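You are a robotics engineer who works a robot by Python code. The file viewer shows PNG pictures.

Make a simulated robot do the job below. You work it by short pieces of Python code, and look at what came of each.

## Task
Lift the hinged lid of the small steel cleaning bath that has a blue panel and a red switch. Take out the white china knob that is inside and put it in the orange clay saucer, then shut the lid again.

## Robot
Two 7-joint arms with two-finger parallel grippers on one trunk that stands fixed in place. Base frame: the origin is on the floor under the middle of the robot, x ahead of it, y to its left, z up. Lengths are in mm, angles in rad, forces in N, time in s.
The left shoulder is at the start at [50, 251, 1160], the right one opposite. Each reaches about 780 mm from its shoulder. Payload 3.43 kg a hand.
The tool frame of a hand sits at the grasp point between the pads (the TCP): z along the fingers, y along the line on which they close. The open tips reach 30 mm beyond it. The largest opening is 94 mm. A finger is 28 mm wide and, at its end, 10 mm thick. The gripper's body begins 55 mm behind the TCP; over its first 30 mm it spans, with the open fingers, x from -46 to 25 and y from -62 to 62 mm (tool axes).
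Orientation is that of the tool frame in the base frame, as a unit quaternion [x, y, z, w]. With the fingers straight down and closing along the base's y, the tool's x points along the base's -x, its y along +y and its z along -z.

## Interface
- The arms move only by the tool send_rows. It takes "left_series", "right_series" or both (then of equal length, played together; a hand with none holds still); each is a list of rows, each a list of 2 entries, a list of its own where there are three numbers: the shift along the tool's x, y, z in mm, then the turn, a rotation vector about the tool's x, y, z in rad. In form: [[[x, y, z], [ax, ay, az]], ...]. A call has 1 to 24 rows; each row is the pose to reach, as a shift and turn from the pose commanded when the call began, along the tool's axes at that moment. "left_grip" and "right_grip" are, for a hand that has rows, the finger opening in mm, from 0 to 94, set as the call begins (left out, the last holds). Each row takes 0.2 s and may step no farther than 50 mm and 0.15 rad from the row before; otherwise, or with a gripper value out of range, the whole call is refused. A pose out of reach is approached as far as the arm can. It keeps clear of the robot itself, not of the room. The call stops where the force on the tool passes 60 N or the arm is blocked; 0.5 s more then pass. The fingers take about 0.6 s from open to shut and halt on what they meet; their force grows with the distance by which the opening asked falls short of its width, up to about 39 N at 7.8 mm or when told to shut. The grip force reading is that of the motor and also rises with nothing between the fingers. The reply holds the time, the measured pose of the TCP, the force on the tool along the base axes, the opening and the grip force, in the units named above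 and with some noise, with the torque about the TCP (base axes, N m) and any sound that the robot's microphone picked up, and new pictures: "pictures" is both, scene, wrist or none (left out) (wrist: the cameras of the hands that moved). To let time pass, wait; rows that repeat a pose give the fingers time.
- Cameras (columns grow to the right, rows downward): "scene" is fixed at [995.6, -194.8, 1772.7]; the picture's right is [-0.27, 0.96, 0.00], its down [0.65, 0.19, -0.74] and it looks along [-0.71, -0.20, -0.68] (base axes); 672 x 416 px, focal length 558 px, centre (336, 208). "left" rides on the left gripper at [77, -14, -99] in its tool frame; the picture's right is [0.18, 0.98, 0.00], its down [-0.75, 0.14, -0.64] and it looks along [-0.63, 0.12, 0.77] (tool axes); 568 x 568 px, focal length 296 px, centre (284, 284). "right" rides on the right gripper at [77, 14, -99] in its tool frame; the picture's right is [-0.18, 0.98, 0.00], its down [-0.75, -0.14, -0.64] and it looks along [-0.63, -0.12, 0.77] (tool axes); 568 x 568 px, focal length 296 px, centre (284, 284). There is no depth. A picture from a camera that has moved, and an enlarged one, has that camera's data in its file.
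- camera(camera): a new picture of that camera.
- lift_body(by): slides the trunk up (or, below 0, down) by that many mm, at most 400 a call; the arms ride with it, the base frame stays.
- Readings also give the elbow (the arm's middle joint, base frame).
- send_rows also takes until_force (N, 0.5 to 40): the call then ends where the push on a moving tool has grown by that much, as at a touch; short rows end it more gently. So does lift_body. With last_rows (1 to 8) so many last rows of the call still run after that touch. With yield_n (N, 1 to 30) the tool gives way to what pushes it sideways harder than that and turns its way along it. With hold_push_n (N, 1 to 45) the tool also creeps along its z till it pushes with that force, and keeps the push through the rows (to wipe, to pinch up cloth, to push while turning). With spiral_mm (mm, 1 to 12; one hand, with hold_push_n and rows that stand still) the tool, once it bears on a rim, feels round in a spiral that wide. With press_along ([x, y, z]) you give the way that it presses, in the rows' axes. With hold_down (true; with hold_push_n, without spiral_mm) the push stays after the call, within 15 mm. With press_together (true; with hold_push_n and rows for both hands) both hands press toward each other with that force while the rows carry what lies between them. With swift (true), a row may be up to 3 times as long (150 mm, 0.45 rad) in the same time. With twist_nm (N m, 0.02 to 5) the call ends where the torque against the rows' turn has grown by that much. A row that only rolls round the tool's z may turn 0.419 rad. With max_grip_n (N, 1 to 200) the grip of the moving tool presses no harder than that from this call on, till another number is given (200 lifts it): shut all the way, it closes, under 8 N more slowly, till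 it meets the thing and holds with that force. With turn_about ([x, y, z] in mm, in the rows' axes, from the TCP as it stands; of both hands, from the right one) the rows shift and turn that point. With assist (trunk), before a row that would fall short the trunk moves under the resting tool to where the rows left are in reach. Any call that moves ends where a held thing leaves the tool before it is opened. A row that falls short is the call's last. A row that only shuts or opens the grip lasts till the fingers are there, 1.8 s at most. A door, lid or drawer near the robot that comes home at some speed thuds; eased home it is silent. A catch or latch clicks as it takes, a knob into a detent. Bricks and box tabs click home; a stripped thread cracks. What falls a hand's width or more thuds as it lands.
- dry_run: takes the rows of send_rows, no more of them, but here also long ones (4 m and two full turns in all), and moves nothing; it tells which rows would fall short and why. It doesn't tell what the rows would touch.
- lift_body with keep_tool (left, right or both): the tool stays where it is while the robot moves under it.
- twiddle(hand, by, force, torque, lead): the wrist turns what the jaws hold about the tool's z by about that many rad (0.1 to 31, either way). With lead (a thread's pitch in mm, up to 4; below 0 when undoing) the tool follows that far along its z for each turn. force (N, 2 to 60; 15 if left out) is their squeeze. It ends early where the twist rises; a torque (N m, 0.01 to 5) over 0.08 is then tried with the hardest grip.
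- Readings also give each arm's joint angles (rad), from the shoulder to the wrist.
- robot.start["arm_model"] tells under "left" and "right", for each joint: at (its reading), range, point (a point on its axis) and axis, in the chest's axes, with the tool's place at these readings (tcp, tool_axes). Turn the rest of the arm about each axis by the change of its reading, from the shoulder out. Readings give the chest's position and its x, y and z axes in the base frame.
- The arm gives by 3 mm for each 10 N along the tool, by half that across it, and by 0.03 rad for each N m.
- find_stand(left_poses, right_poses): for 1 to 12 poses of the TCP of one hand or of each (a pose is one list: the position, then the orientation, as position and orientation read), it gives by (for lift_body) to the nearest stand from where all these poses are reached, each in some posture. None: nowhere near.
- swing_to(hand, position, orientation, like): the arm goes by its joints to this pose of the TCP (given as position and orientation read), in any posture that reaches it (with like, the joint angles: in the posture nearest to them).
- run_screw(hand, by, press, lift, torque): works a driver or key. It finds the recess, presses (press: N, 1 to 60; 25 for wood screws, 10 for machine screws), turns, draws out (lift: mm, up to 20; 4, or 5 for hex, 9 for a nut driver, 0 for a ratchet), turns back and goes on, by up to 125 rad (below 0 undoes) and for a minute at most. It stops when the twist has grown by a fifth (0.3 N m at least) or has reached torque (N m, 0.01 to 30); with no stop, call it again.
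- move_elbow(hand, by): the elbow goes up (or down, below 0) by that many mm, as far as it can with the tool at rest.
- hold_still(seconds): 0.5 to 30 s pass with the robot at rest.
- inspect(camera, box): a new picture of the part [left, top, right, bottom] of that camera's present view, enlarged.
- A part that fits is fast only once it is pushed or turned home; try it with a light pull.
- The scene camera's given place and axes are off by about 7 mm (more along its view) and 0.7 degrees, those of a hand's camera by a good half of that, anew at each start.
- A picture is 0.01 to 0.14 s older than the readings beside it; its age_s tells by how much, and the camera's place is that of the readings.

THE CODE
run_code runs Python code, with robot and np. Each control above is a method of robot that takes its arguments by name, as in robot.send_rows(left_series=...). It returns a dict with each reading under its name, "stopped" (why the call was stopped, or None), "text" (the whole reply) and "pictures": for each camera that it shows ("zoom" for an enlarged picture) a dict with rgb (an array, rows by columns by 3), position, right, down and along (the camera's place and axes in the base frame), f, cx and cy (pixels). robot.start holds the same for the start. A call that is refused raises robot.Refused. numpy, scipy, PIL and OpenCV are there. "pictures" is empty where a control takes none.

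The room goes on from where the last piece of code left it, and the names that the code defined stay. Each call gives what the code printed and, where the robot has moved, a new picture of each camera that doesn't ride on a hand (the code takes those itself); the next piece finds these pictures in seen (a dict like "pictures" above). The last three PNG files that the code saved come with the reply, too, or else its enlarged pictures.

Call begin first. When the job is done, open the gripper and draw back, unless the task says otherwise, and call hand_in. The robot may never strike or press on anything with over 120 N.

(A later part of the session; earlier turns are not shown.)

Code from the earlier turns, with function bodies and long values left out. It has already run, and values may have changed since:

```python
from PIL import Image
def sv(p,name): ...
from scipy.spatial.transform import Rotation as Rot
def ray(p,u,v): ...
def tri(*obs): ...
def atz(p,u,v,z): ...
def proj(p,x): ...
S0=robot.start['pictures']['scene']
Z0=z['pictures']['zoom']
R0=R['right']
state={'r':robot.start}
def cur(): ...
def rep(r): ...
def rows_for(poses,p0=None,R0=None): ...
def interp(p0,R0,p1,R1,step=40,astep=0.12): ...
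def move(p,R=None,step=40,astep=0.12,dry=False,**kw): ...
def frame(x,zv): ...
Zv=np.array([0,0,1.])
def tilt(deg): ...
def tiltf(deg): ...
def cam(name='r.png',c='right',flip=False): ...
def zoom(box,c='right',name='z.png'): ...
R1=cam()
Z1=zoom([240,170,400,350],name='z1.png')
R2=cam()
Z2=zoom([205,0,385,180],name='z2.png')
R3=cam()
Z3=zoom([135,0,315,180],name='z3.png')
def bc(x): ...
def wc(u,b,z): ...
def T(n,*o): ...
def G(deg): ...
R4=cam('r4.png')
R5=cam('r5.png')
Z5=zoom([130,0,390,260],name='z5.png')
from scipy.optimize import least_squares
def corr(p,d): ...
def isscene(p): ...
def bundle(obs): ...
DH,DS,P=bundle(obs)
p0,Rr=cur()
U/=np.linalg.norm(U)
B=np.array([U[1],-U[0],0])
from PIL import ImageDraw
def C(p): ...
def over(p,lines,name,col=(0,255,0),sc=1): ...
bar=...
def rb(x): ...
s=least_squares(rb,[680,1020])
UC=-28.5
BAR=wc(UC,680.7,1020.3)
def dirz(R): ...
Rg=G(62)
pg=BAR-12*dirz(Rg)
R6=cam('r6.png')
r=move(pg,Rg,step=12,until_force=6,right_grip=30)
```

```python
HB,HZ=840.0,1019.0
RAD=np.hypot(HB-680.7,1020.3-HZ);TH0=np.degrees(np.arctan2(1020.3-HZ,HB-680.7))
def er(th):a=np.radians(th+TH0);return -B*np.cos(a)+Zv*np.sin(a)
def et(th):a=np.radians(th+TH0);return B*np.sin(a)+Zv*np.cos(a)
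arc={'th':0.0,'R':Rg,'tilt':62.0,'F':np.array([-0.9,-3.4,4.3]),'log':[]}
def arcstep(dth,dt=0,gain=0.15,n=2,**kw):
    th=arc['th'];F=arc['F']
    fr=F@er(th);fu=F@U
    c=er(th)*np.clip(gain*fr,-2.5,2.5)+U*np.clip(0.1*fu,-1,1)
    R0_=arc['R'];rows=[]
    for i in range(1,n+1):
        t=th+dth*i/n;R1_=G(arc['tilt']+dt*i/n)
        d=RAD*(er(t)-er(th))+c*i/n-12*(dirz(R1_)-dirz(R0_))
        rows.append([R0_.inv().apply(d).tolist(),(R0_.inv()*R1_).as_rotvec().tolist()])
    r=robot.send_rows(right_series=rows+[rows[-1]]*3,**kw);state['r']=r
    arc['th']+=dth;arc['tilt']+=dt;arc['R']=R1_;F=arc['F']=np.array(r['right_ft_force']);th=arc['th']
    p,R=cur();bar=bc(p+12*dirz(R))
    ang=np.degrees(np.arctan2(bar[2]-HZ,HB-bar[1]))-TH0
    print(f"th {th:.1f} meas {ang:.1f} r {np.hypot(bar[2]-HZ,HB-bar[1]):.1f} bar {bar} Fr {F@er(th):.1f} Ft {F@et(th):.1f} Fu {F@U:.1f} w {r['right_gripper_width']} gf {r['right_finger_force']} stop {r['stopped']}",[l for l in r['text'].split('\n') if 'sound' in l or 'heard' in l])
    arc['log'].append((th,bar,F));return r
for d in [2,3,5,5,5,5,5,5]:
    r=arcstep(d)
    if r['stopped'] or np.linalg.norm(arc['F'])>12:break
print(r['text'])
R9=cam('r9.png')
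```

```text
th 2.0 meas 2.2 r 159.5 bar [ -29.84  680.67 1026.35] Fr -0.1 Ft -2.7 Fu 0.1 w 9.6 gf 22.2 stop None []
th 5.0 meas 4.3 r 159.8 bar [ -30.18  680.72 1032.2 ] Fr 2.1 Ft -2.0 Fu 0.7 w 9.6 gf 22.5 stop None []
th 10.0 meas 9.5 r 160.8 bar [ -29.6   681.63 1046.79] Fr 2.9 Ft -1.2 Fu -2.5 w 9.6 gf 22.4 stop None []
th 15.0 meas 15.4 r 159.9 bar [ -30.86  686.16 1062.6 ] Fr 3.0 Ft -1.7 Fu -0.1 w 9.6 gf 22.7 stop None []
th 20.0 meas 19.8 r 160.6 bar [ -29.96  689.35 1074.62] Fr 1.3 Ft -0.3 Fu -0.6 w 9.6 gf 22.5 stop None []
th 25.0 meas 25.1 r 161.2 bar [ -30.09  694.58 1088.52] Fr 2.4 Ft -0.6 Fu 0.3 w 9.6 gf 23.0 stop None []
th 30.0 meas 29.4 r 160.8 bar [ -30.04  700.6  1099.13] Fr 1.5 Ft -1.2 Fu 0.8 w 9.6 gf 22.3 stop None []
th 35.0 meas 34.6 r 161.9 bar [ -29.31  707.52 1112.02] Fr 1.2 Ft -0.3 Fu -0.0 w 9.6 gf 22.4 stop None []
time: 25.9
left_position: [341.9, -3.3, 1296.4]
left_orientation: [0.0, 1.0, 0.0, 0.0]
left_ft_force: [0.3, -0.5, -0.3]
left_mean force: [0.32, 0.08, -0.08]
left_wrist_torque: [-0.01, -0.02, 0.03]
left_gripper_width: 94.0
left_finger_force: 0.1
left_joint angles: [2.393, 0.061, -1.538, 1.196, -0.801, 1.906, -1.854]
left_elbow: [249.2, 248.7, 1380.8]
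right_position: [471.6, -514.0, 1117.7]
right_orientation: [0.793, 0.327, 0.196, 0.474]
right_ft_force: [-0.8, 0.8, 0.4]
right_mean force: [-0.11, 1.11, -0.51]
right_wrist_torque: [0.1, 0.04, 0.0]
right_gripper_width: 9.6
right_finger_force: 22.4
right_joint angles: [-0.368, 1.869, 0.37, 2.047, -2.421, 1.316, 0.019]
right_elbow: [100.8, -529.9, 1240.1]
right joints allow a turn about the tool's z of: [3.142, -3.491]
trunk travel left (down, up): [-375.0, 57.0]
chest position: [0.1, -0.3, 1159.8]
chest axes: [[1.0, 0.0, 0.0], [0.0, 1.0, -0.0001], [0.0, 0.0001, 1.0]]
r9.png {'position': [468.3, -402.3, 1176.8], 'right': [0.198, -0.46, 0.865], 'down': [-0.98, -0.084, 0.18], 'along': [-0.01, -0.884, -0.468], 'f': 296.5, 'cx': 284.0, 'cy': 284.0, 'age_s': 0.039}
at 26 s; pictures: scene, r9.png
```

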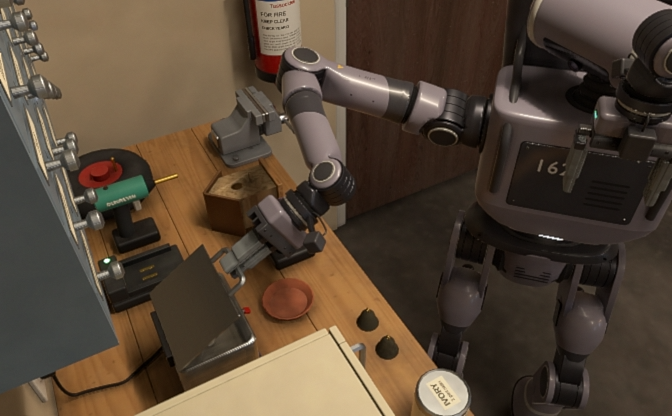

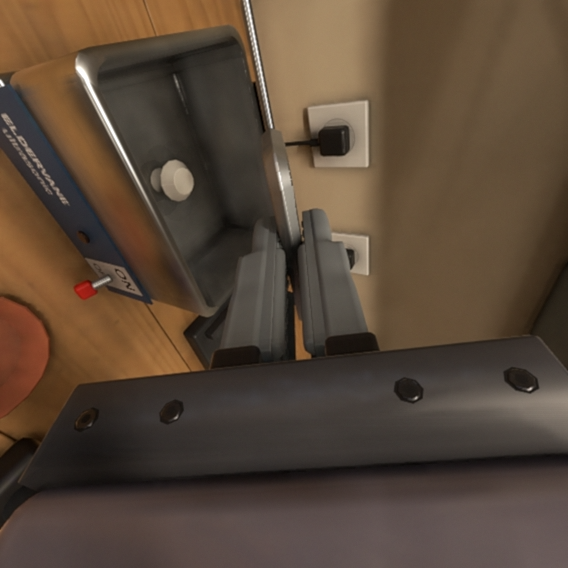

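```python
def arcstep2(*a,**k):
    r=arcstep(*a,**k)
    if 'right_mean force' in r: arc['F']=np.array(r['right_mean force'])
    return r
for d in [5]*9:
    r=arcstep2(d,dt=-0.5)
    if r['stopped'] or np.linalg.norm(arc['F'])>10:break
rep(r)
R10=cam('r10.png')
```

```text
th 40.0 meas 40.0 r 163.0 bar [ -30.92  716.05 1124.85] Fr 0.6 Ft -0.6 Fu 0.7 w 9.6 gf 22.2 stop None []
th 45.0 meas 44.9 r 162.1 bar [ -30.06  726.16 1134.33] Fr 2.2 Ft 0.1 Fu 0.2 w 9.6 gf 23.1 stop None []
th 50.0 meas 49.6 r 163.3 bar [ -30.1   735.15 1144.13] Fr 1.8 Ft -0.1 Fu 1.9 w 9.6 gf 22.8 stop None []
th 55.0 meas 54.5 r 163.4 bar [ -30.96  746.22 1152.76] Fr 2.4 Ft -1.3 Fu -1.6 w 9.6 gf 22.0 stop None []
th 60.0 meas 58.7 r 162.7 bar [ -30.59  756.55 1158.66] Fr 2.5 Ft -1.6 Fu -1.1 w 9.6 gf 22.1 stop None []
th 65.0 meas 64.2 r 163.7 bar [ -30.31  769.96 1166.91] Fr 3.4 Ft -0.7 Fu -2.1 w 9.6 gf 22.4 stop None []
th 70.0 meas 68.7 r 164.0 bar [ -30.44  781.66 1172.25] Fr 2.7 Ft -0.5 Fu -3.1 w 9.6 gf 22.6 stop None []
th 75.0 meas 73.9 r 164.7 bar [ -28.93  795.51 1177.53] Fr 3.1 Ft -1.2 Fu -2.4 w 9.6 gf 22.6 stop None []
th 80.0 meas 78.7 r 165.5 bar [ -30.58  808.85 1181.59] Fr 5.1 Ft -1.5 Fu -2.2 w 9.6 gf 22.6 stop None []
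stopped None | t 36.0 pos [542.6, -586.9, 1188.0] q [0.81, 0.333, 0.184, 0.446] F [-3.2, 0.1, 4.8] T [0.14, -0.11, -0.2] w 9.6 gf 22.6
   joints [-0.511, 2.107, 0.49, 1.484, -2.032, 1.037, -0.325] elbow [144.1, -501.9, 1292.0] chest [-1.7, 1.0, 1160.3]
   > right joints allow a turn about the tool's z of: [3.491, -2.793]
r10.png {'position': [543.9, -477.1, 1252.5], 'right': [0.236, -0.504, 0.831], 'down': [-0.971, -0.089, 0.222], 'along': [-0.038, -0.859, -0.51], 'f': 296.5, 'cx': 284.0, 'cy': 284.0, 'age_s': 0.023}
at 36 s; pictures: scene, r10.png
```

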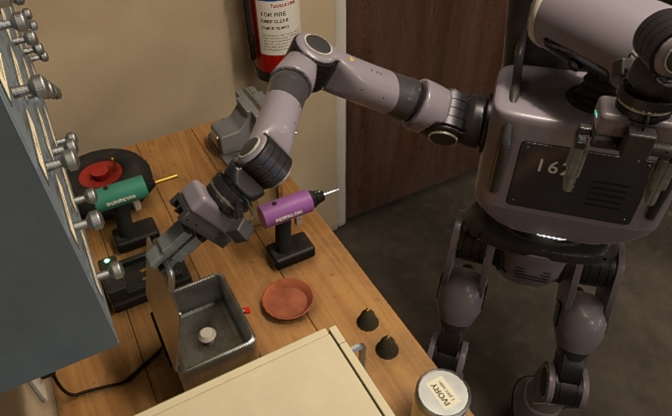

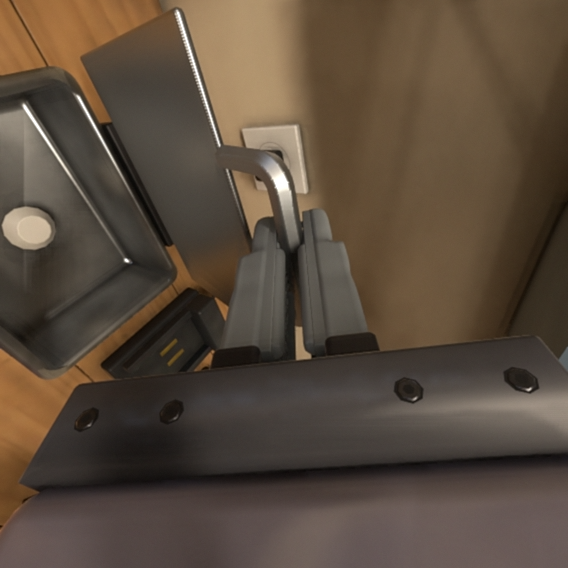

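```python
lg=arc['log']
def rr(x): return [np.hypot(b[1]-x[0],b[2]-x[1])+0.15*(F@er(t))-x[2] for t,b,F in lg]
s=least_squares(rr,[840,1019,160]);print(s.x,np.std(s.fun))
HB,HZ,RAD=s.x;TH0=np.degrees(np.arctan2(1021.5-HZ,HB-680.7))
p,R=cur();bar=bc(p+12*dirz(R));arc['th']=np.degrees(np.arctan2(bar[2]-HZ,HB-bar[1]))-TH0;print(arc['th'],TH0)
for d in [4,4,4,3,3,3]:
    r=arcstep2(d,dt=0,gain=0.2)
    if r['stopped'] or np.linalg.norm(arc['F'])>7 or arc['F']@et(arc['th'])<-3.5:break
rep(r)
R11=cam('r11.png')
```

```text
[ 844.69 1020.99  164.66] 0.47011500069928547
77.24096334126834 0.1787513442726732
th 81.2 meas 81.3 r 165.9 bar [ -29.55  820.09 1185.08] Fr 3.7 Ft -1.3 Fu -1.3 w 9.6 gf 22.6 stop None []
th 85.2 meas 85.5 r 164.1 bar [ -29.97  832.42 1184.62] Fr 2.9 Ft -0.4 Fu 0.9 w 9.6 gf 22.1 stop None []
th 89.2 meas 89.4 r 165.2 bar [ -29.56  843.38 1186.22] Fr 1.9 Ft -0.6 Fu 0.4 w 9.6 gf 22.7 stop None []
th 92.2 meas 92.2 r 164.4 bar [ -30.42  851.58 1185.21] Fr 0.2 Ft -0.4 Fu 1.9 w 9.6 gf 22.7 stop None []
th 95.2 meas 95.2 r 166.0 bar [ -30.13  860.21 1186.31] Fr 0.1 Ft -0.8 Fu 2.3 w 9.6 gf 22.9 stop None []
th 98.2 meas 98.3 r 164.8 bar [ -29.42  868.99 1184.04] Fr 0.3 Ft -0.7 Fu 3.2 w 9.6 gf 22.7 stop None []
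stopped None | t 42.6 pos [585.9, -628.7, 1190.5] q [0.811, 0.333, 0.185, 0.443] F [1.8, 2.7, 0.4] T [0.15, -0.07, -0.22] w 9.6 gf 22.7
   joints [-0.714, 2.217, 0.55, 1.129, -1.848, 0.873, -0.513] elbow [185.5, -482.2, 1291.1] chest [-0.4, 0.1, 1160.1]
   > right joints allow a turn about the tool's z of: [3.665, -2.443]
r11.png {'position': [587.3, -521.7, 1257.4], 'right': [0.238, -0.51, 0.827], 'down': [-0.971, -0.092, 0.222], 'along': [-0.037, -0.855, -0.517], 'f': 296.5, 'cx': 284.0, 'cy': 284.0, 'age_s': 0.035}
at 43 s; pictures: scene, r11.png
```

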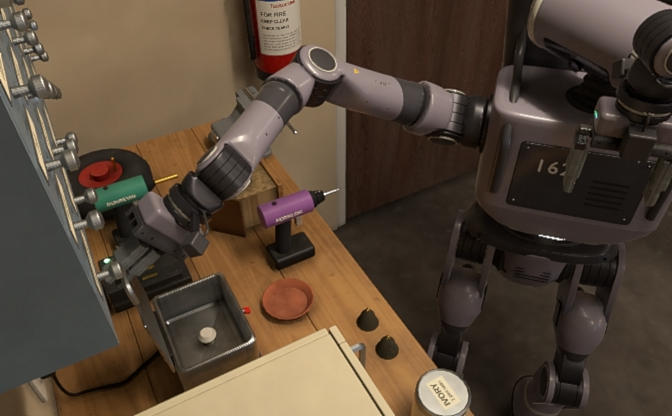

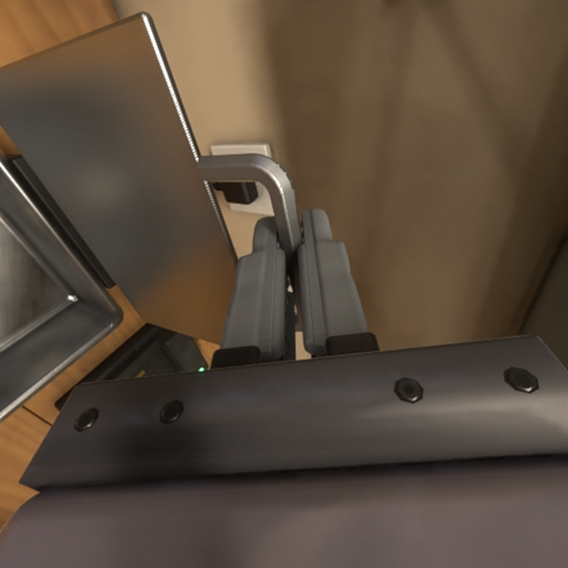

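```python
def TC(n,*o):
    x,e=tri(*[(C(p),u,v) for p,u,v in o]);print(n,x,'ubz',bc(x),e);return x
TC('cab corner',(R3,394,309),(S0,118,345))
TC('knob keys',(R2,326,340),(R3,275,343))
TC('knob brass',(R2,412,329),(R3,357,333))
for d in [2]*7:
    r=arcstep2(d,dt=0.6,gain=0.2,n=1)
    if r['stopped'] or np.linalg.norm(arc['F'])>7 or arc['F']@et(arc['th'])<-2.5:break
rep(r)
R12=cam('r12.png')
```

```text
cab corner [ 758.76 -497.7  1301.08] ubz [ 185.46  888.27 1301.08] [0.3, 0.3]
knob keys [ 598.93 -631.56 1333.97] ubz [ -22.23  870.11 1333.97] [0.9, 0.9]
knob brass [ 699.79 -534.96 1332.59] ubz [ 117.41  872.98 1332.59] [0.4, 0.4]
th 100.2 meas 100.2 r 165.1 bar [ -30.44  874.47 1183.39] Fr 1.1 Ft -0.6 Fu 1.1 w 9.6 gf 22.4 stop None []
th 102.2 meas 102.2 r 164.6 bar [ -29.76  880.   1181.73] Fr 0.6 Ft -2.6 Fu 1.0 w 9.6 gf 22.4 stop None []
stopped None | t 44.4 pos [593.4, -636.6, 1188.0] q [0.808, 0.33, 0.186, 0.452] F [-1.0, 2.4, 1.1] T [0.18, -0.06, -0.29] w 9.6 gf 22.4
   joints [-0.759, 2.236, 0.553, 1.072, -1.845, 0.836, -0.517] elbow [192.4, -476.7, 1287.2] chest [-0.8, -0.0, 1160.1]
   > right joints allow a turn about the tool's z of: [3.665, -2.443]
r12.png {'position': [593.0, -527.9, 1254.5], 'right': [0.227, -0.496, 0.838], 'down': [-0.974, -0.088, 0.211], 'along': [-0.031, -0.864, -0.503], 'f': 296.5, 'cx': 284.0, 'cy': 284.0, 'age_s': 0.038}
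at 44 s; pictures: scene, r12.png
```

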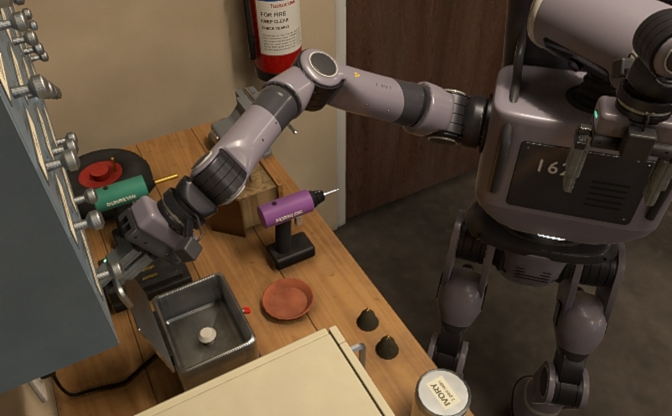

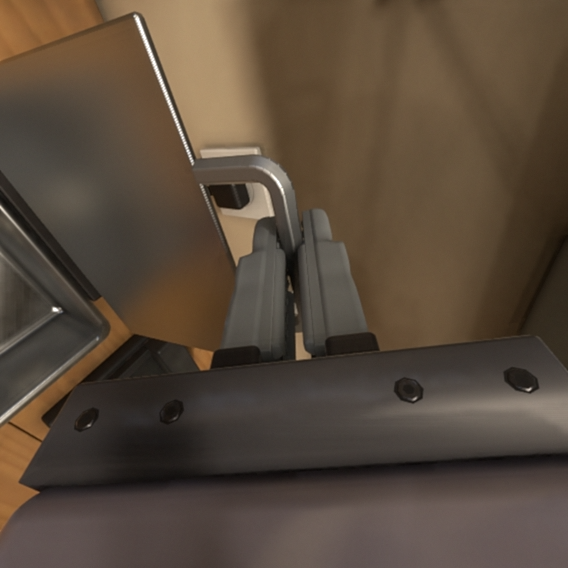

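```python
print(arc['F'],arc['F']@et(arc['th']))
r=arcstep2(0.6,gain=0.1,n=1)
print(arc['F'],arc['F']@et(arc['th']))
if arc['F']@et(arc['th'])>-3:
    r=arcstep2(0.8,gain=0.1,n=1);print(arc['F'],arc['F']@et(arc['th']))
```

```text
[-1.74  1.74  1.23] -2.6676830186494436
th 102.8 meas 102.6 r 165.6 bar [ -30.11  881.35 1182.43] Fr 1.4 Ft -3.4 Fu -0.4 w 9.6 gf 23.1 stop None []
[-2.19  1.58  1.81] -3.0046181057697465
at 45 s; pictures: scene
```

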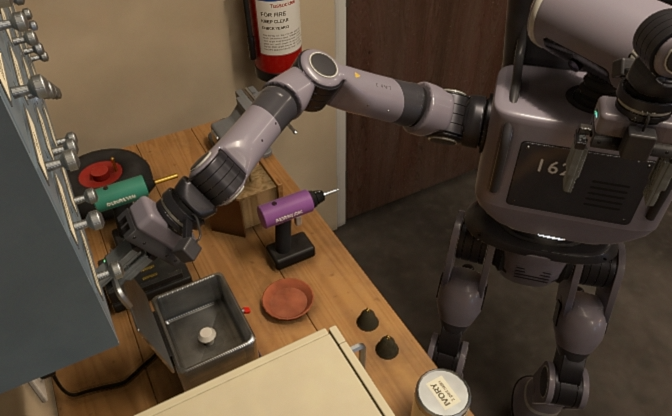

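```python
Za=zoom([120,255,280,400],c='scene',name='za.png')
r=arcstep2(-1.2,gain=0.1,n=1);print(arc['F'],arc['F']@et(arc['th']))
r=arcstep2(-1.0,gain=0.1,n=1);print(arc['F'],arc['F']@et(arc['th']))
Zb=zoom([120,255,280,400],c='scene',name='zb.png')
print(proj(C(Za),P['switch']))
```

```text
za.png {'position': [995.6, -194.8, 1772.7], 'right': [-0.274, 0.962, 0.0], 'down': [0.652, 0.186, -0.735], 'along': [-0.707, -0.202, -0.678], 'f': 1601.5, 'cx': 726.2, 'cy': -134.8, 'age_s': 0.05}
th 101.6 meas 102.0 r 165.0 bar [ -29.02  879.58 1182.24] Fr 0.6 Ft 0.5 Fu 0.2 w 9.6 gf 22.5 stop None []
[-0.28  0.22  0.57] -0.46277094934386326
th 100.6 meas 101.4 r 165.6 bar [ -29.05  877.85 1183.19] Fr 1.4 Ft 0.7 Fu -1.2 w 9.6 gf 22.6 stop None []
[-0.51 -1.54  1.26] 0.4802377527441689
zb.png {'position': [995.6, -194.8, 1772.7], 'right': [-0.274, 0.962, 0.0], 'down': [0.652, 0.186, -0.735], 'along': [-0.707, -0.202, -0.678], 'f': 1601.5, 'cx': 726.2, 'cy': -134.8, 'age_s': 0.053}
[469.82 158.82]
at 47 s; pictures: scene, za.png, zb.png
```

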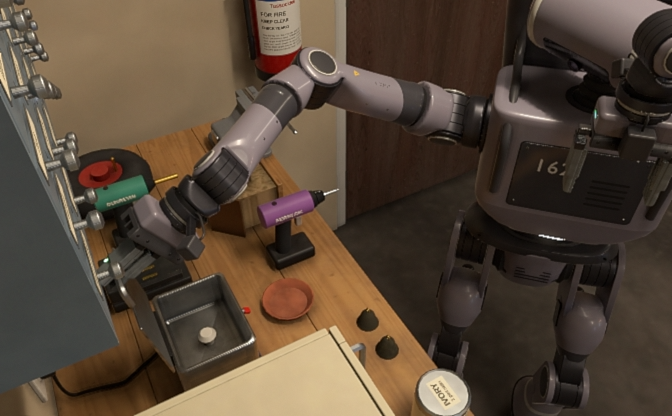

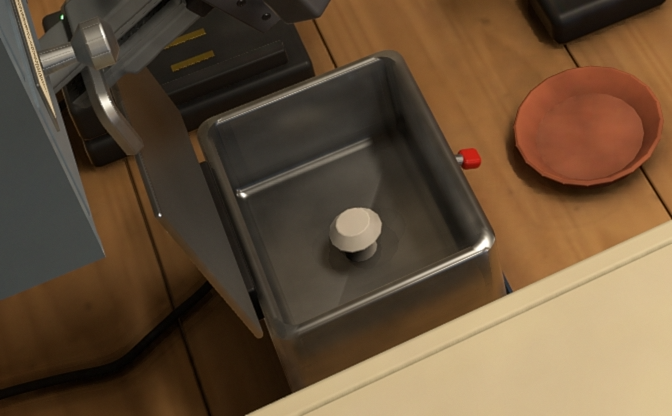

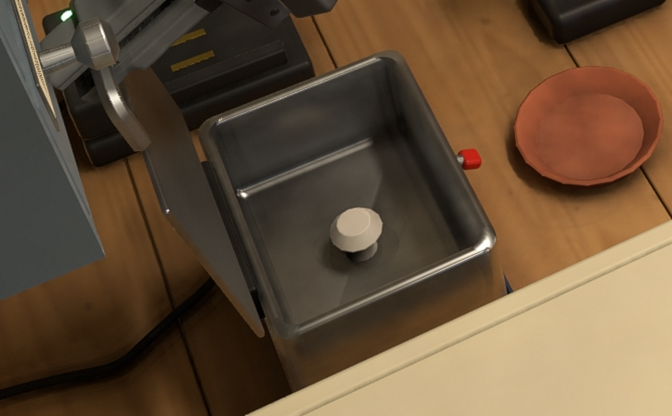

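```python
r=arcstep2(0.6,gain=0.2,n=1)
p,R=cur();OPEN_TCP=p.copy();OPEN_R=R
rep(robot.send_rows(right_series=[[[0,0,0],[0,0,0]]]*4,right_grip=20))
rep(robot.hold_still(seconds=1))
R13=cam('r13.png')
```

```text
th 101.2 meas 101.7 r 165.5 bar [ -29.6   878.8  1182.94] Fr 1.5 Ft -0.6 Fu -1.6 w 9.6 gf 22.3 stop None []
stopped None | t 49.4 pos [593.1, -634.3, 1188.4] q [0.805, 0.334, 0.188, 0.453] F [0.6, -0.4, -0.6] T [-0.06, -0.01, -0.02] w 20.5 gf 0.0
   joints [-0.747, 2.232, 0.546, 1.091, -1.855, 0.833, -0.513] elbow [193.9, -481.3, 1286.9] chest [-0.5, -0.3, 1160.1]
   > right joints allow a turn about the tool's z of: [3.665, -2.443]
stopped None | t 50.4 pos [593.0, -634.5, 1188.3] q [0.805, 0.334, 0.188, 0.453] F [-0.6, -0.1, -0.2] T [-0.02, 0.01, 0.01] w 20.5 gf 0.2
   joints [-0.745, 2.231, 0.546, 1.091, -1.855, 0.833, -0.513] elbow [193.9, -481.3, 1286.9] chest [-0.5, -0.3, 1160.1]
r13.png {'position': [593.4, -526.1, 1252.9], 'right': [0.23, -0.489, 0.841], 'down': [-0.973, -0.094, 0.212], 'along': [-0.024, -0.867, -0.498], 'f': 296.5, 'cx': 284.0, 'cy': 284.0, 'age_s': 0.048}
at 50 s; pictures: scene, r13.png
```

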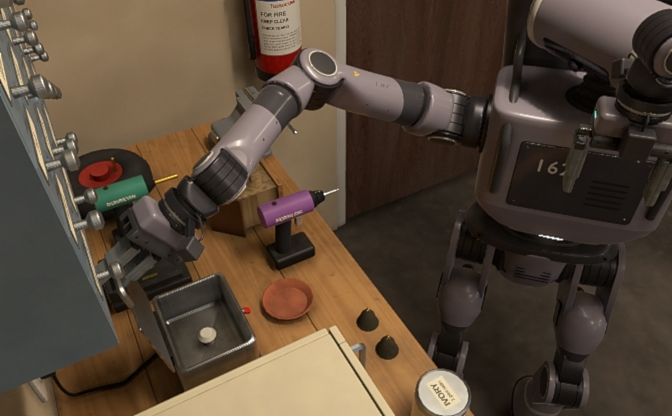

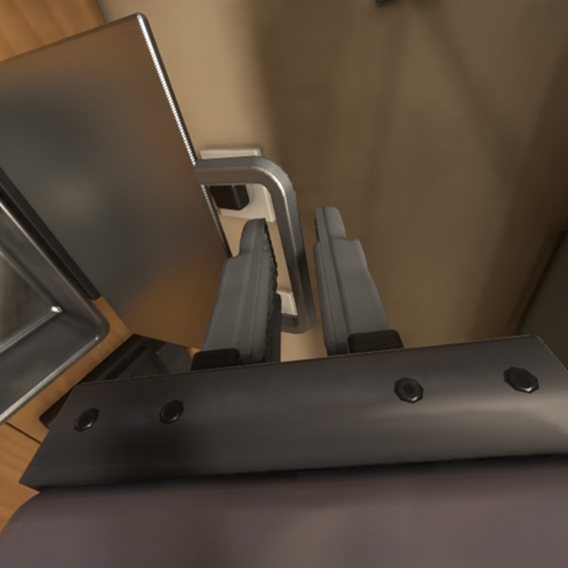

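```python
p,R=cur();OPEN_TCP=p.copy();OPEN_R=R
r=move(p-70*dirz(R),R,step=12,until_force=4)
if not r['stopped']:
    move(wc(UC,720,1190),G(35),step=30)
    R14=cam('r14.png')
```

```text
stopped None | t 53.7 pos [549.8, -593.7, 1225.2] q [0.805, 0.333, 0.188, 0.453] F [0.5, -0.1, 0.3] T [0.02, 0.01, -0.01] w 20.5 gf 0.0
   joints [-0.499, 2.152, 0.524, 1.386, -1.958, 1.038, -0.429] elbow [144.9, -493.1, 1305.2] chest [-0.5, -0.3, 1159.8]
   > right joints allow a turn about the tool's z of: [3.491, -2.618]
stopped None | t 55.0 pos [486.8, -528.8, 1191.7] q [0.881, 0.368, 0.113, 0.276] F [-0.2, 0.1, 0.2] T [0.01, 0.01, -0.03] w 20.5 gf 0.1
   joints [-0.394, 2.124, 0.546, 1.508, -1.581, 1.356, -0.543] elbow [129.7, -500.6, 1306.1] chest [-0.5, -0.3, 1159.8]
   > right joints allow a turn about the tool's z of: [3.491, -2.443]
r14.png {'position': [509.9, -442.7, 1280.4], 'right': [0.446, -0.698, 0.56], 'down': [-0.871, -0.195, 0.45], 'along': [-0.205, -0.689, -0.695], 'f': 296.5, 'cx': 284.0, 'cy': 284.0, 'age_s': 0.039}
at 55 s; pictures: scene, r14.png
```

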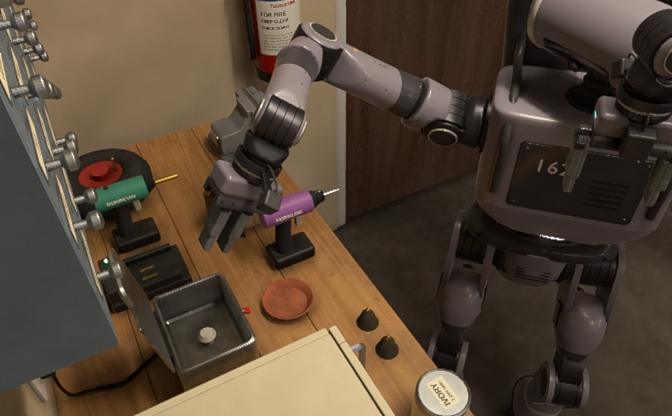

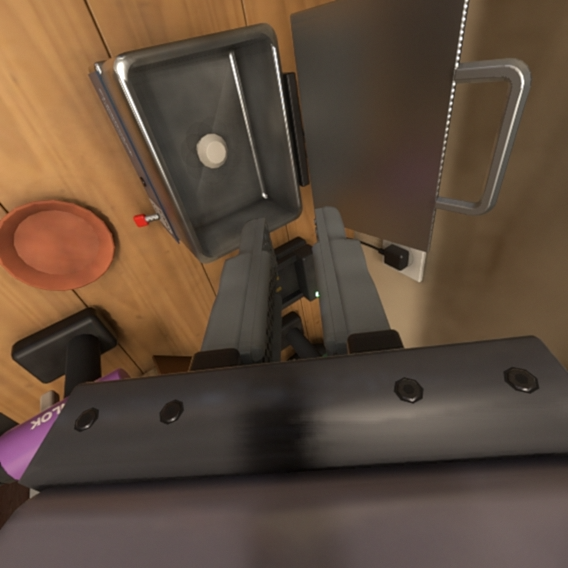

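```python
Z14=zoom([100,10,340,270],name='z14.png')
move(wc(-20,745,1110),tilt(8),dry=True)
move(wc(-20,745,1110),tilt(8),step=30,right_grip=60)
R15=cam('r15.png')
```

```text
z14.png {'position': [509.9, -442.7, 1280.4], 'right': [0.446, -0.698, 0.56], 'down': [-0.871, -0.195, 0.45], 'along': [-0.205, -0.689, -0.695], 'f': 647.8, 'cx': 423.8, 'cy': 598.6, 'age_s': 0.039}
every row is in reach
stopped None | t 58.3 pos [514.6, -542.0, 1108.9] q [0.382, 0.922, -0.026, 0.065] F [-0.1, 0.0, 0.5] T [-0.03, -0.01, -0.01] w 59.5 gf 0.0
   joints [-0.867, 2.265, 0.702, 0.937, -1.143, 1.494, -2.475] elbow [215.7, -469.4, 1279.4] chest [-0.7, -0.5, 1160.1]
   > right joints allow a turn about the tool's z of: [5.585, -0.524]
r15.png {'position': [462.2, -467.4, 1196.2], 'right': [0.824, 0.566, 0.028], 'down': [0.364, -0.566, 0.74], 'along': [0.434, -0.6, -0.672], 'f': 296.5, 'cx': 284.0, 'cy': 284.0, 'age_s': 0.045}
at 58 s; pictures: scene, z14.png, r15.png
```

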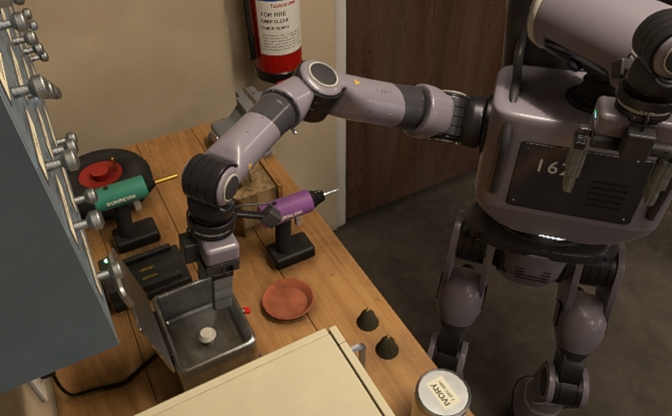

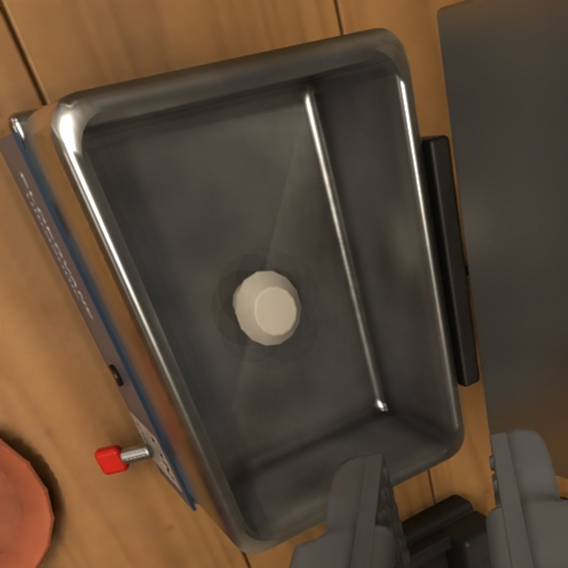

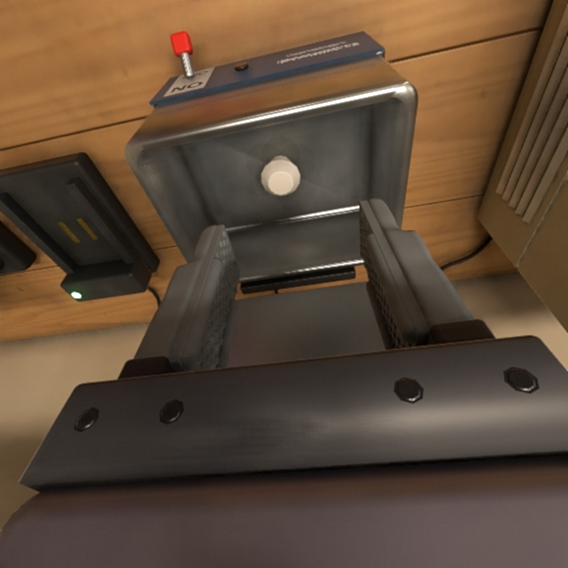

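```python
Z15=zoom([240,135,320,215],name='z15.png')
Zs=zoom([180,310,235,360],c='scene',name='zs.png')
KT=TC('knob top',(Z14,275,311),(R15,282,182),(Zb,353,220),(R9,183,181),(R10,36,231))
TC('switch',(Z14,111,460),(R15,181,42),(Zb,470,158))
```

```text
z15.png {'position': [462.2, -467.4, 1196.2], 'right': [0.824, 0.566, 0.028], 'down': [0.364, -0.566, 0.74], 'along': [0.434, -0.6, -0.672], 'f': 2105.3, 'cx': 312.4, 'cy': 1057.9, 'age_s': 0.045}
zs.png {'position': [995.6, -194.8, 1772.7], 'right': [-0.274, 0.962, 0.0], 'down': [0.652, 0.186, -0.735], 'along': [-0.707, -0.202, -0.678], 'f': 4644.3, 'cx': 1405.1, 'cy': -848.6, 'age_s': 0.022}
knob top [ 529.71 -570.29  975.45] ubz [-27.93 777.85 975.45] [0.3, 1.2, 1.6, 1.4, 0.9]
switch [ 428.21 -546.27  917.23] ubz [-82.81 689.14 917.23] [0.6, 0.4, 0.2]
at 58 s; pictures: z15.png, zs.png
```

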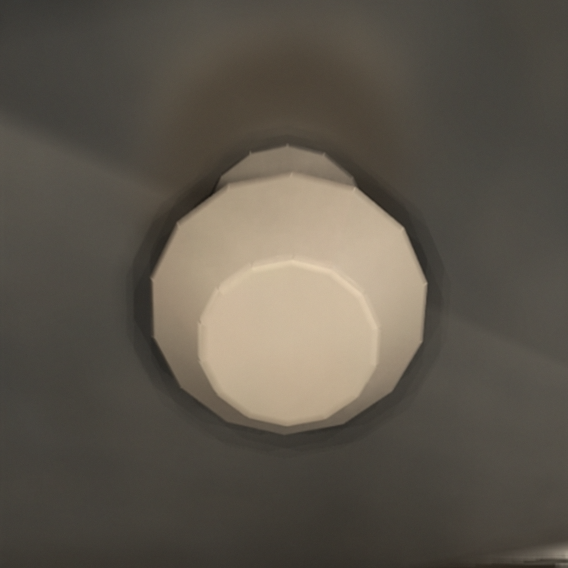

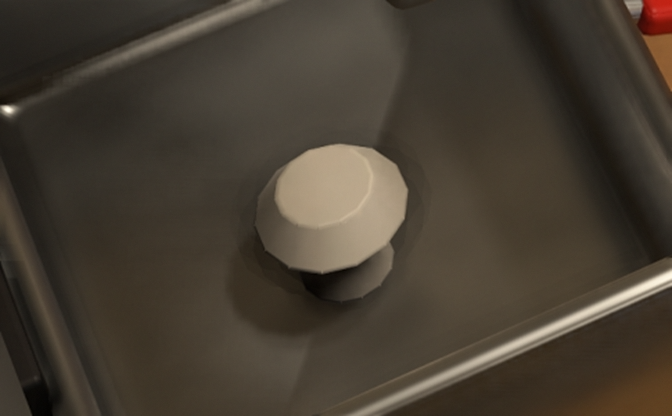

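```python
KT=TC('top',(Z15,289,342),(Zs,324,185),(Z14,275,311))
KR=TC('ring',(Z15,289,304),(Zs,332,209),(Z14,267,308))
KB=TC('base',(Z15,288,220),(Zs,347,262))
q=C(Z15);print('dia',275/q['f']*((KR-q['position'])@q['along']))
def fitcircle(obs,x0):
    def res(x):
        o=[]
        for p,pts in obs:
            for u,v in pts:
                X=atz(C(p),u,v,x[2]);o.append(np.hypot(*(X[:2]-x[:2]))-x[3])
        return o
    s=least_squares(res,x0);print(s.x,bc(s.x[:3]),np.std(s.fun));return s.x
rim=fitcircle([(Z1,[(52,97),(229,93),(137,14),(143,181)]),(Zb,[(514,130),(664,122),(594,67),(585,186)]),(R5,[(41,262),(153,252),(100,209),(93,308)]),(R6,[(24,322),(170,297),(108,245)]),(R14,[(115,248),(52,200),(58,290)])],[366,-485,895,48])
flo=fitcircle([(Z1,[(80,92),(204,90),(141,31),(142,151)]),(R5,[(56,258),(136,254),(98,221),(93,293)]),(R14,[(14,242),(98,244),(53,210),(60,276)])],[366,-485,880,35])
TC('bench',(Z1,527,215),(Z2,567,38))
for zz in (1000,985,975,965):
    for t in (0,5,10):
        print(zz,t,end=' ');move([KT[0],KT[1],zz],tilt(t),dry=True)
```

```text
top [ 529.56 -570.71  975.37] ubz [-28.33 778.04 975.37] [0.3, 0.4, 0.1]
ring [ 529.59 -570.42  967.1 ] ubz [-28.11 777.86 967.1 ] [0.2, 0.3, 0.2]
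base [ 529.55 -570.3   947.87] ubz [-28.05 777.74 947.87] [0.4, 0.4]
dia 30.983562457482268
[ 367.11 -486.66  898.54   51.31] [-83.94 603.79 898.54] 0.9056464456936006
[ 366.72 -486.65  886.93   37.2 ] [-84.22 603.51 886.93] 1.0368322988496075
bench [ 594.72 -417.04  910.08] ubz [126.34 715.3  910.08] [9.1, 9.1]
1000 0 right hand would fall short: row 3 (row 3: joint 1, 2 at its end (1 is at the shoulder); short by 7.0 mm and 0.017 rad; another posture of the arm reaches the last pose; with assist the robot looks for a place from which the rows are in reach)
1000 5 every row is in reach
1000 10 every row is in reach
985 0 right hand would fall short: row 4 (row 4: joint 1, 2 at its end (1 is at the shoulder); short by 10.0 mm and 0.017 rad; another posture of the arm reaches the last pose; with assist the robot looks for a place from which the rows are in reach)
985 5 every row is in reach
985 10 every row is in reach
975 0 right hand would fall short: row 4 (row 4: joint 1 at its end (1 is at the shoulder); short by 17.0 mm and 0.017 rad; another posture of the arm reaches the last pose; with assist the robot looks for a place from which the rows are in reach)
975 5 every row is in reach
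975 10 every row is in reach
965 0 right hand would fall short: row 4 (row 4: joint 1, 2 at its end (1 is at the shoulder); short by 20.0 mm and 0.017 rad; another posture of the arm reaches the last pose; with assist the robot looks for a place from which the rows are in reach)
965 5 every row is in reach
965 10 every row is in reach
at 58 s; pictures: scene
```

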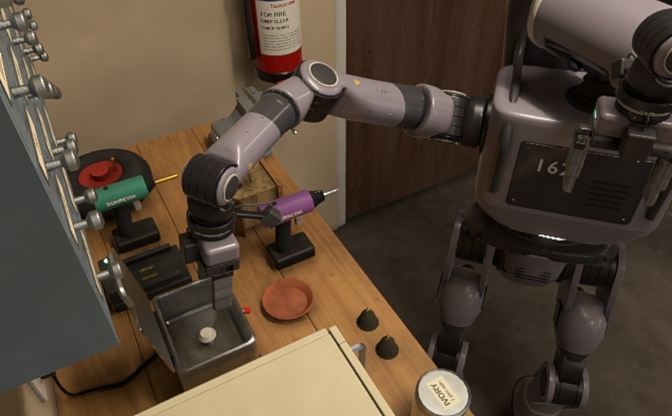

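```python
Rk=tilt(8);pk=KR-17*dirz(Rk)
move(pk+[0,0,70],Rk,step=25,right_grip=52)
r=move(pk+[0,0,15],Rk,step=12,until_force=5)
R16=cam('r16.png')
print(pk)
```

```text
stopped None | t 59.3 pos [527.2, -569.1, 1054.5] q [0.385, 0.92, -0.027, 0.063] F [0.0, -0.3, 0.8] T [0.0, -0.03, -0.01] w 53.6 gf 0.1
   joints [-1.045, 2.271, 0.738, 0.803, -1.127, 1.403, -2.562] elbow [230.8, -469.2, 1249.2] chest [-0.7, 0.8, 1158.4]
   > right joints allow a turn about the tool's z of: [5.76, -0.349]
stopped None | t 62.2 pos [527.9, -567.2, 998.0] q [0.38, 0.922, -0.028, 0.064] F [0.0, 0.6, 0.1] T [-0.02, 0.04, 0.01] w 53.5 gf 0.0
   joints [-1.124, 2.253, 0.684, 0.862, -1.089, 1.262, -2.546] elbow [232.8, -475.3, 1233.3] chest [0.5, -0.3, 1160.7]
   > right joints allow a turn about the tool's z of: [5.76, -0.349]
r16.png {'position': [475.2, -493.9, 1086.6], 'right': [0.822, 0.569, 0.024], 'down': [0.368, -0.562, 0.741], 'along': [0.435, -0.6, -0.672], 'f': 296.5, 'cx': 284.0, 'cy': 284.0, 'age_s': 0.045}
[ 527.92 -568.75  983.93]
at 62 s; pictures: scene, r16.png
```

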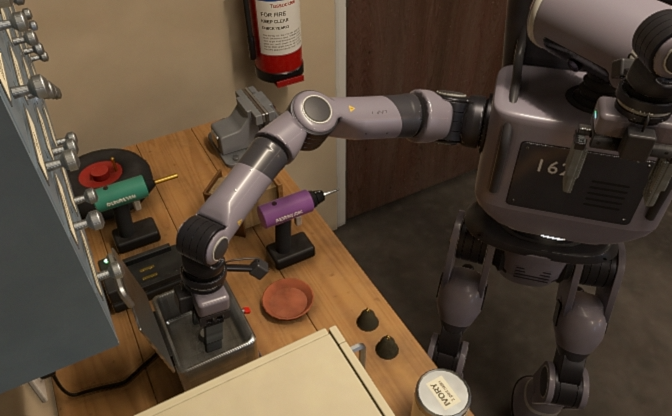

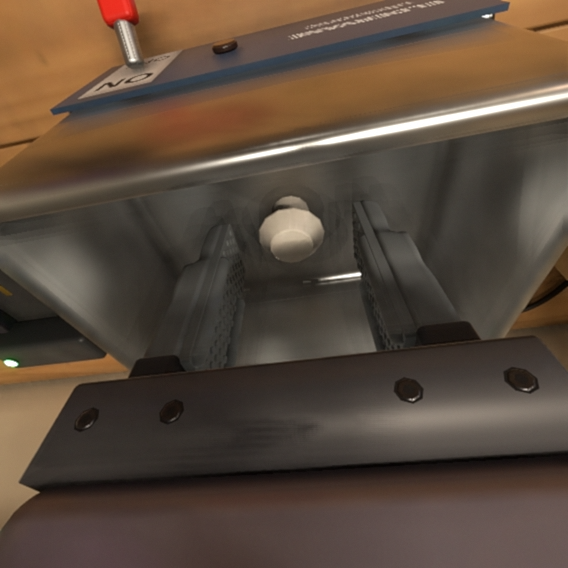

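```python
print(proj(C(R16),KR),proj(C(R16),KT))
r=move(pk,Rk,step=7,until_force=4)
if not r['stopped']:
    rep(robot.send_rows(right_series=[[[0,0,0],[0,0,0]]]*3,right_grip=0,max_grip_n=10))
    rep(robot.hold_still(seconds=0.6))
PICK=cur()
R17=cam('r17.png')
```

```text
[293.16 235.43] [293.49 247.15]
stopped None | t 63.7 pos [529.2, -568.9, 985.2] q [0.385, 0.92, -0.024, 0.069] F [0.1, 0.7, -0.3] T [0.03, 0.01, -0.01] w 53.7 gf 0.0
   joints [-1.154, 2.25, 0.684, 0.86, -1.08, 1.225, -2.541] elbow [231.6, -474.9, 1227.3] chest [0.5, -0.2, 1160.7]
   > right joints allow a turn about the tool's z of: [5.76, -0.349]
stopped None | t 66.9 pos [529.2, -568.9, 985.3] q [0.385, 0.92, -0.024, 0.069] F [-0.6, 0.4, -0.8] T [0.03, -0.01, -0.01] w 30.6 gf 9.0
   joints [-1.152, 2.248, 0.684, 0.862, -1.08, 1.225, -2.541] elbow [231.6, -474.9, 1227.3] chest [0.5, -0.2, 1160.7]
   > right joints allow a turn about the tool's z of: [5.76, -0.349]
stopped None | t 67.5 pos [529.2, -568.9, 985.3] q [0.385, 0.92, -0.024, 0.069] F [0.2, 0.9, 0.3] T [0.01, -0.04, 0.0] w 30.6 gf 9.2
   joints [-1.152, 2.248, 0.684, 0.86, -1.08, 1.225, -2.541] elbow [231.6, -474.9, 1227.3] chest [0.5, -0.2, 1160.7]
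r17.png {'position': [475.6, -495.1, 1072.8], 'right': [0.827, 0.561, 0.032], 'down': [0.356, -0.567, 0.743], 'along': [0.435, -0.603, -0.669], 'f': 296.5, 'cx': 284.0, 'cy': 284.0, 'age_s': 0.054}
at 68 s; pictures: scene, r17.png
```

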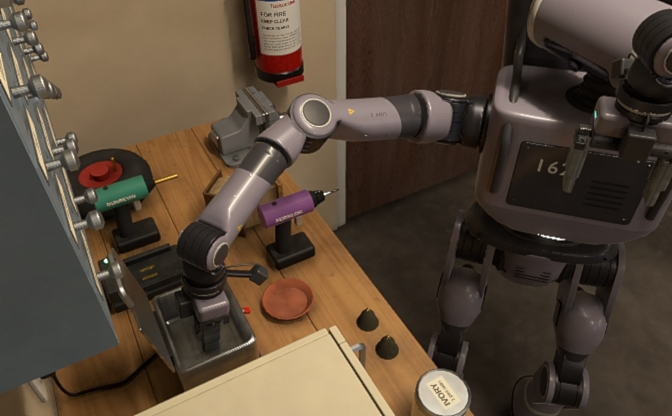

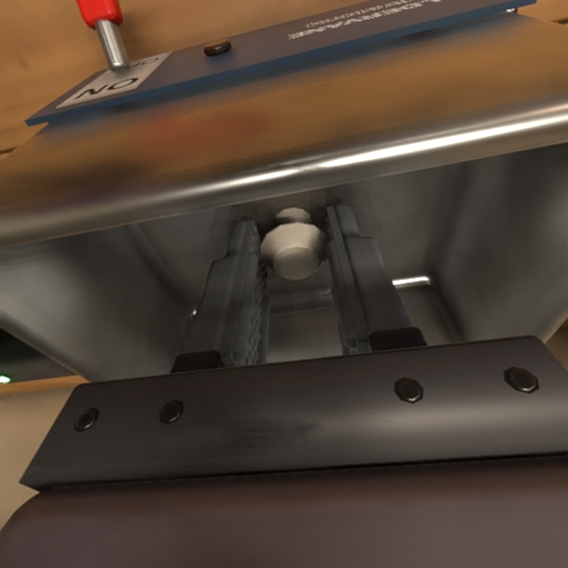

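```python
p,R=cur()
r=move(p+[0,0,20],R,step=8)
r=move(p+[0,0,125],R,step=20)
R18=cam('r18.png')
TC('drill hole',(R0,117,159),(R1,0,0)) if False else None
TC('drill dot',(R0,117,159),(R2,87,51),(S0,274,206))
TC('drill tip',(R0,161,42),(R1,146,127),(S0,338,189))
for pnt in [(131,62),(101,12),(115,32)]: print(bc(atz(C(R2),*pnt,1035)))
for pnt in [(137,178),(160,112),(101,170),(120,95)]: print(bc(atz(C(R0),*pnt,1035)))
for pnt in [(214,246),(187,177)]: print(bc(atz(C(R1),*pnt,1035)))
```

```text
stopped None | t 68.6 pos [527.4, -571.4, 1006.0] q [0.385, 0.92, -0.024, 0.069] F [-0.2, -0.7, -0.2] T [-0.04, -0.02, 0.01] w 30.6 gf 9.3
   joints [-1.112, 2.255, 0.679, 0.852, -1.08, 1.267, -2.55] elbow [234.8, -473.2, 1235.1] chest [0.5, -0.3, 1160.7]
   > right joints allow a turn about the tool's z of: [5.76, -0.349]
stopped None | t 70.1 pos [530.7, -567.0, 1109.7] q [0.385, 0.92, -0.024, 0.069] F [-0.9, 0.0, -0.6] T [0.01, 0.0, -0.01] w 30.6 gf 8.7
   joints [-0.983, 2.356, 0.679, 0.667, -1.042, 1.501, -2.635] elbow [242.7, -454.8, 1269.9] chest [0.5, -0.1, 1160.7]
   > right joints allow a turn about the tool's z of: [5.76, -0.349]
r18.png {'position': [477.9, -492.8, 1196.7], 'right': [0.827, 0.562, 0.034], 'down': [0.354, -0.567, 0.744], 'along': [0.437, -0.603, -0.668], 'f': 296.5, 'cx': 284.0, 'cy': 284.0, 'age_s': 0.048}
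drill dot [ 262.16 -544.58 1042.16] ubz [-199.15  570.64 1042.16] [0.7, 1.5, 2.0]
drill tip [ 160.85 -441.42 1023.69] ubz [-197.98  426.07 1023.69] [0.6, 1.2, 0.7]
[-174.15  596.55 1035.  ]
[-169.23  550.23 1035.  ]
[-169.33  567.33 1035.  ]
[-171.59  585.75 1035.  ]
[-173.48  488.7  1035.  ]
[-215.48  602.92 1035.  ]
[-218.38  498.51 1035.  ]
[-170.21  592.34 1035.  ]
[-168.37  487.52 1035.  ]
at 70 s; pictures: scene, r18.png
```

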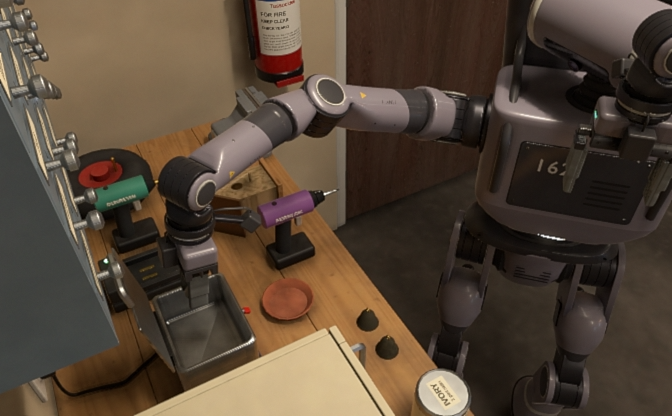

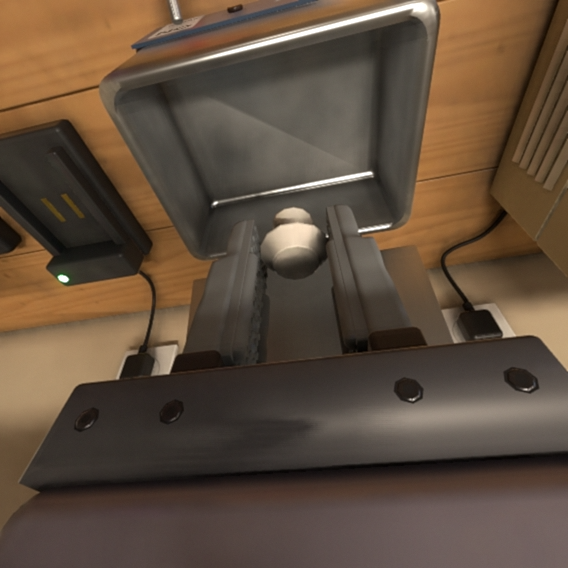

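```python
Rp=Rot.from_rotvec([0,0,-np.pi/2])*PICK[1];print(Rp.as_matrix()[:,0],U)
koff=PICK[1].inv().apply(KB-PICK[0]);print('foot in tool',koff)
SAU=np.array([366.9,-486.6,885.0])
pp=SAU-Rp.apply(koff);print(pp,bc(pp))
move(wc(-50,630,1110),Rp,dry=True);move(pp,Rp,dry=True)
move(wc(-40,690,1115),PICK[1],step=30)
move(wc(-70,606,1100),Rp,step=30)
R19=cam('r19.png')
```

```text
[ 0.71  0.69 -0.15] [0.71 0.71 0.  ]
foot in tool [ 4.22 -1.07 37.2 ]
[ 368.3  -486.25  922.43] [-82.82 604.34 922.43]
every row is in reach
every row is in reach
stopped None | t 71.2 pos [459.1, -518.1, 1115.0] q [0.385, 0.92, -0.026, 0.069] F [0.0, 0.0, -0.2] T [0.03, -0.03, 0.03] w 30.6 gf 9.1
   joints [-0.578, 2.098, 0.581, 1.349, -1.241, 1.504, -2.269] elbow [153.8, -501.8, 1283.9] chest [0.7, -0.2, 1160.9]
   > right joints allow a turn about the tool's z of: [5.585, -0.698]
stopped None | t 74.4 pos [377.7, -477.2, 1100.0] q [0.921, 0.381, -0.067, 0.032] F [0.6, 0.1, 0.7] T [0.0, -0.02, -0.03] w 30.6 gf 8.8
   joints [-0.307, 2.077, 0.326, 1.667, -1.176, 1.628, -0.543] elbow [113.8, -509.9, 1299.5] chest [0.5, -0.3, 1160.6]
   > right joints allow a turn about the tool's z of: [3.84, -2.443]
r19.png {'position': [452.5, -423.1, 1187.3], 'right': [0.567, -0.823, 0.034], 'down': [-0.563, -0.357, 0.745], 'along': [-0.601, -0.442, -0.666], 'f': 296.5, 'cx': 284.0, 'cy': 284.0, 'age_s': 0.039}
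at 74 s; pictures: scene, r19.png
```

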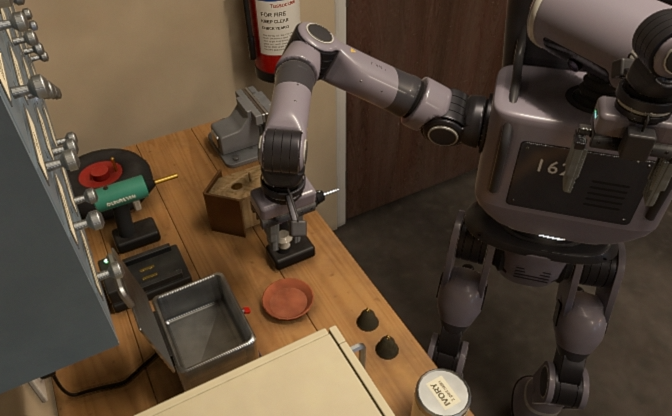

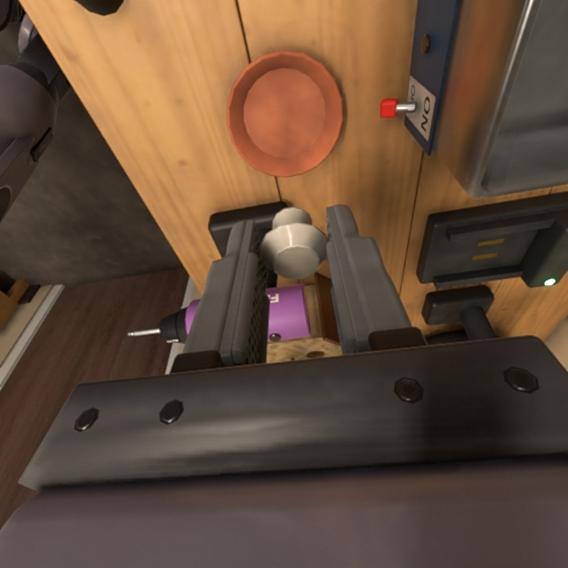

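```python
print(proj(C(R19),SAU),proj(C(R19),rim[:3]))
move(pp+[0,0,70]+U*4,Rp,step=22)
r=move(pp+[0,0,16],Rp,step=12,until_force=4)
R20=cam('r20.png')
```

```text
[284.12 118.26] [284.78 123.8 ]
stopped None | t 75.8 pos [374.0, -483.8, 991.4] q [0.923, 0.377, -0.067, 0.033] F [0.0, 0.7, -0.3] T [-0.04, 0.04, -0.02] w 30.6 gf 9.1
   joints [-0.466, 1.967, 0.25, 1.766, -1.337, 1.4, -0.469] elbow [121.4, -525.1, 1260.8] chest [0.5, -0.1, 1161.0]
   > right joints allow a turn about the tool's z of: [3.84, -2.443]
stopped None | t 78.3 pos [366.3, -484.1, 939.2] q [0.923, 0.378, -0.066, 0.029] F [-0.1, 0.7, -0.3] T [-0.04, -0.02, 0.03] w 30.6 gf 9.1
   joints [-0.581, 1.943, 0.223, 1.782, -1.396, 1.267, -0.447] elbow [129.1, -526.3, 1243.1] chest [0.6, -0.2, 1161.0]
   > right joints allow a turn about the tool's z of: [3.84, -2.443]
r20.png {'position': [439.7, -431.6, 1027.2], 'right': [0.561, -0.827, 0.028], 'down': [-0.566, -0.359, 0.742], 'along': [-0.604, -0.432, -0.669], 'f': 296.5, 'cx': 284.0, 'cy': 284.0, 'age_s': 0.049}
at 78 s; pictures: scene, r20.png
```

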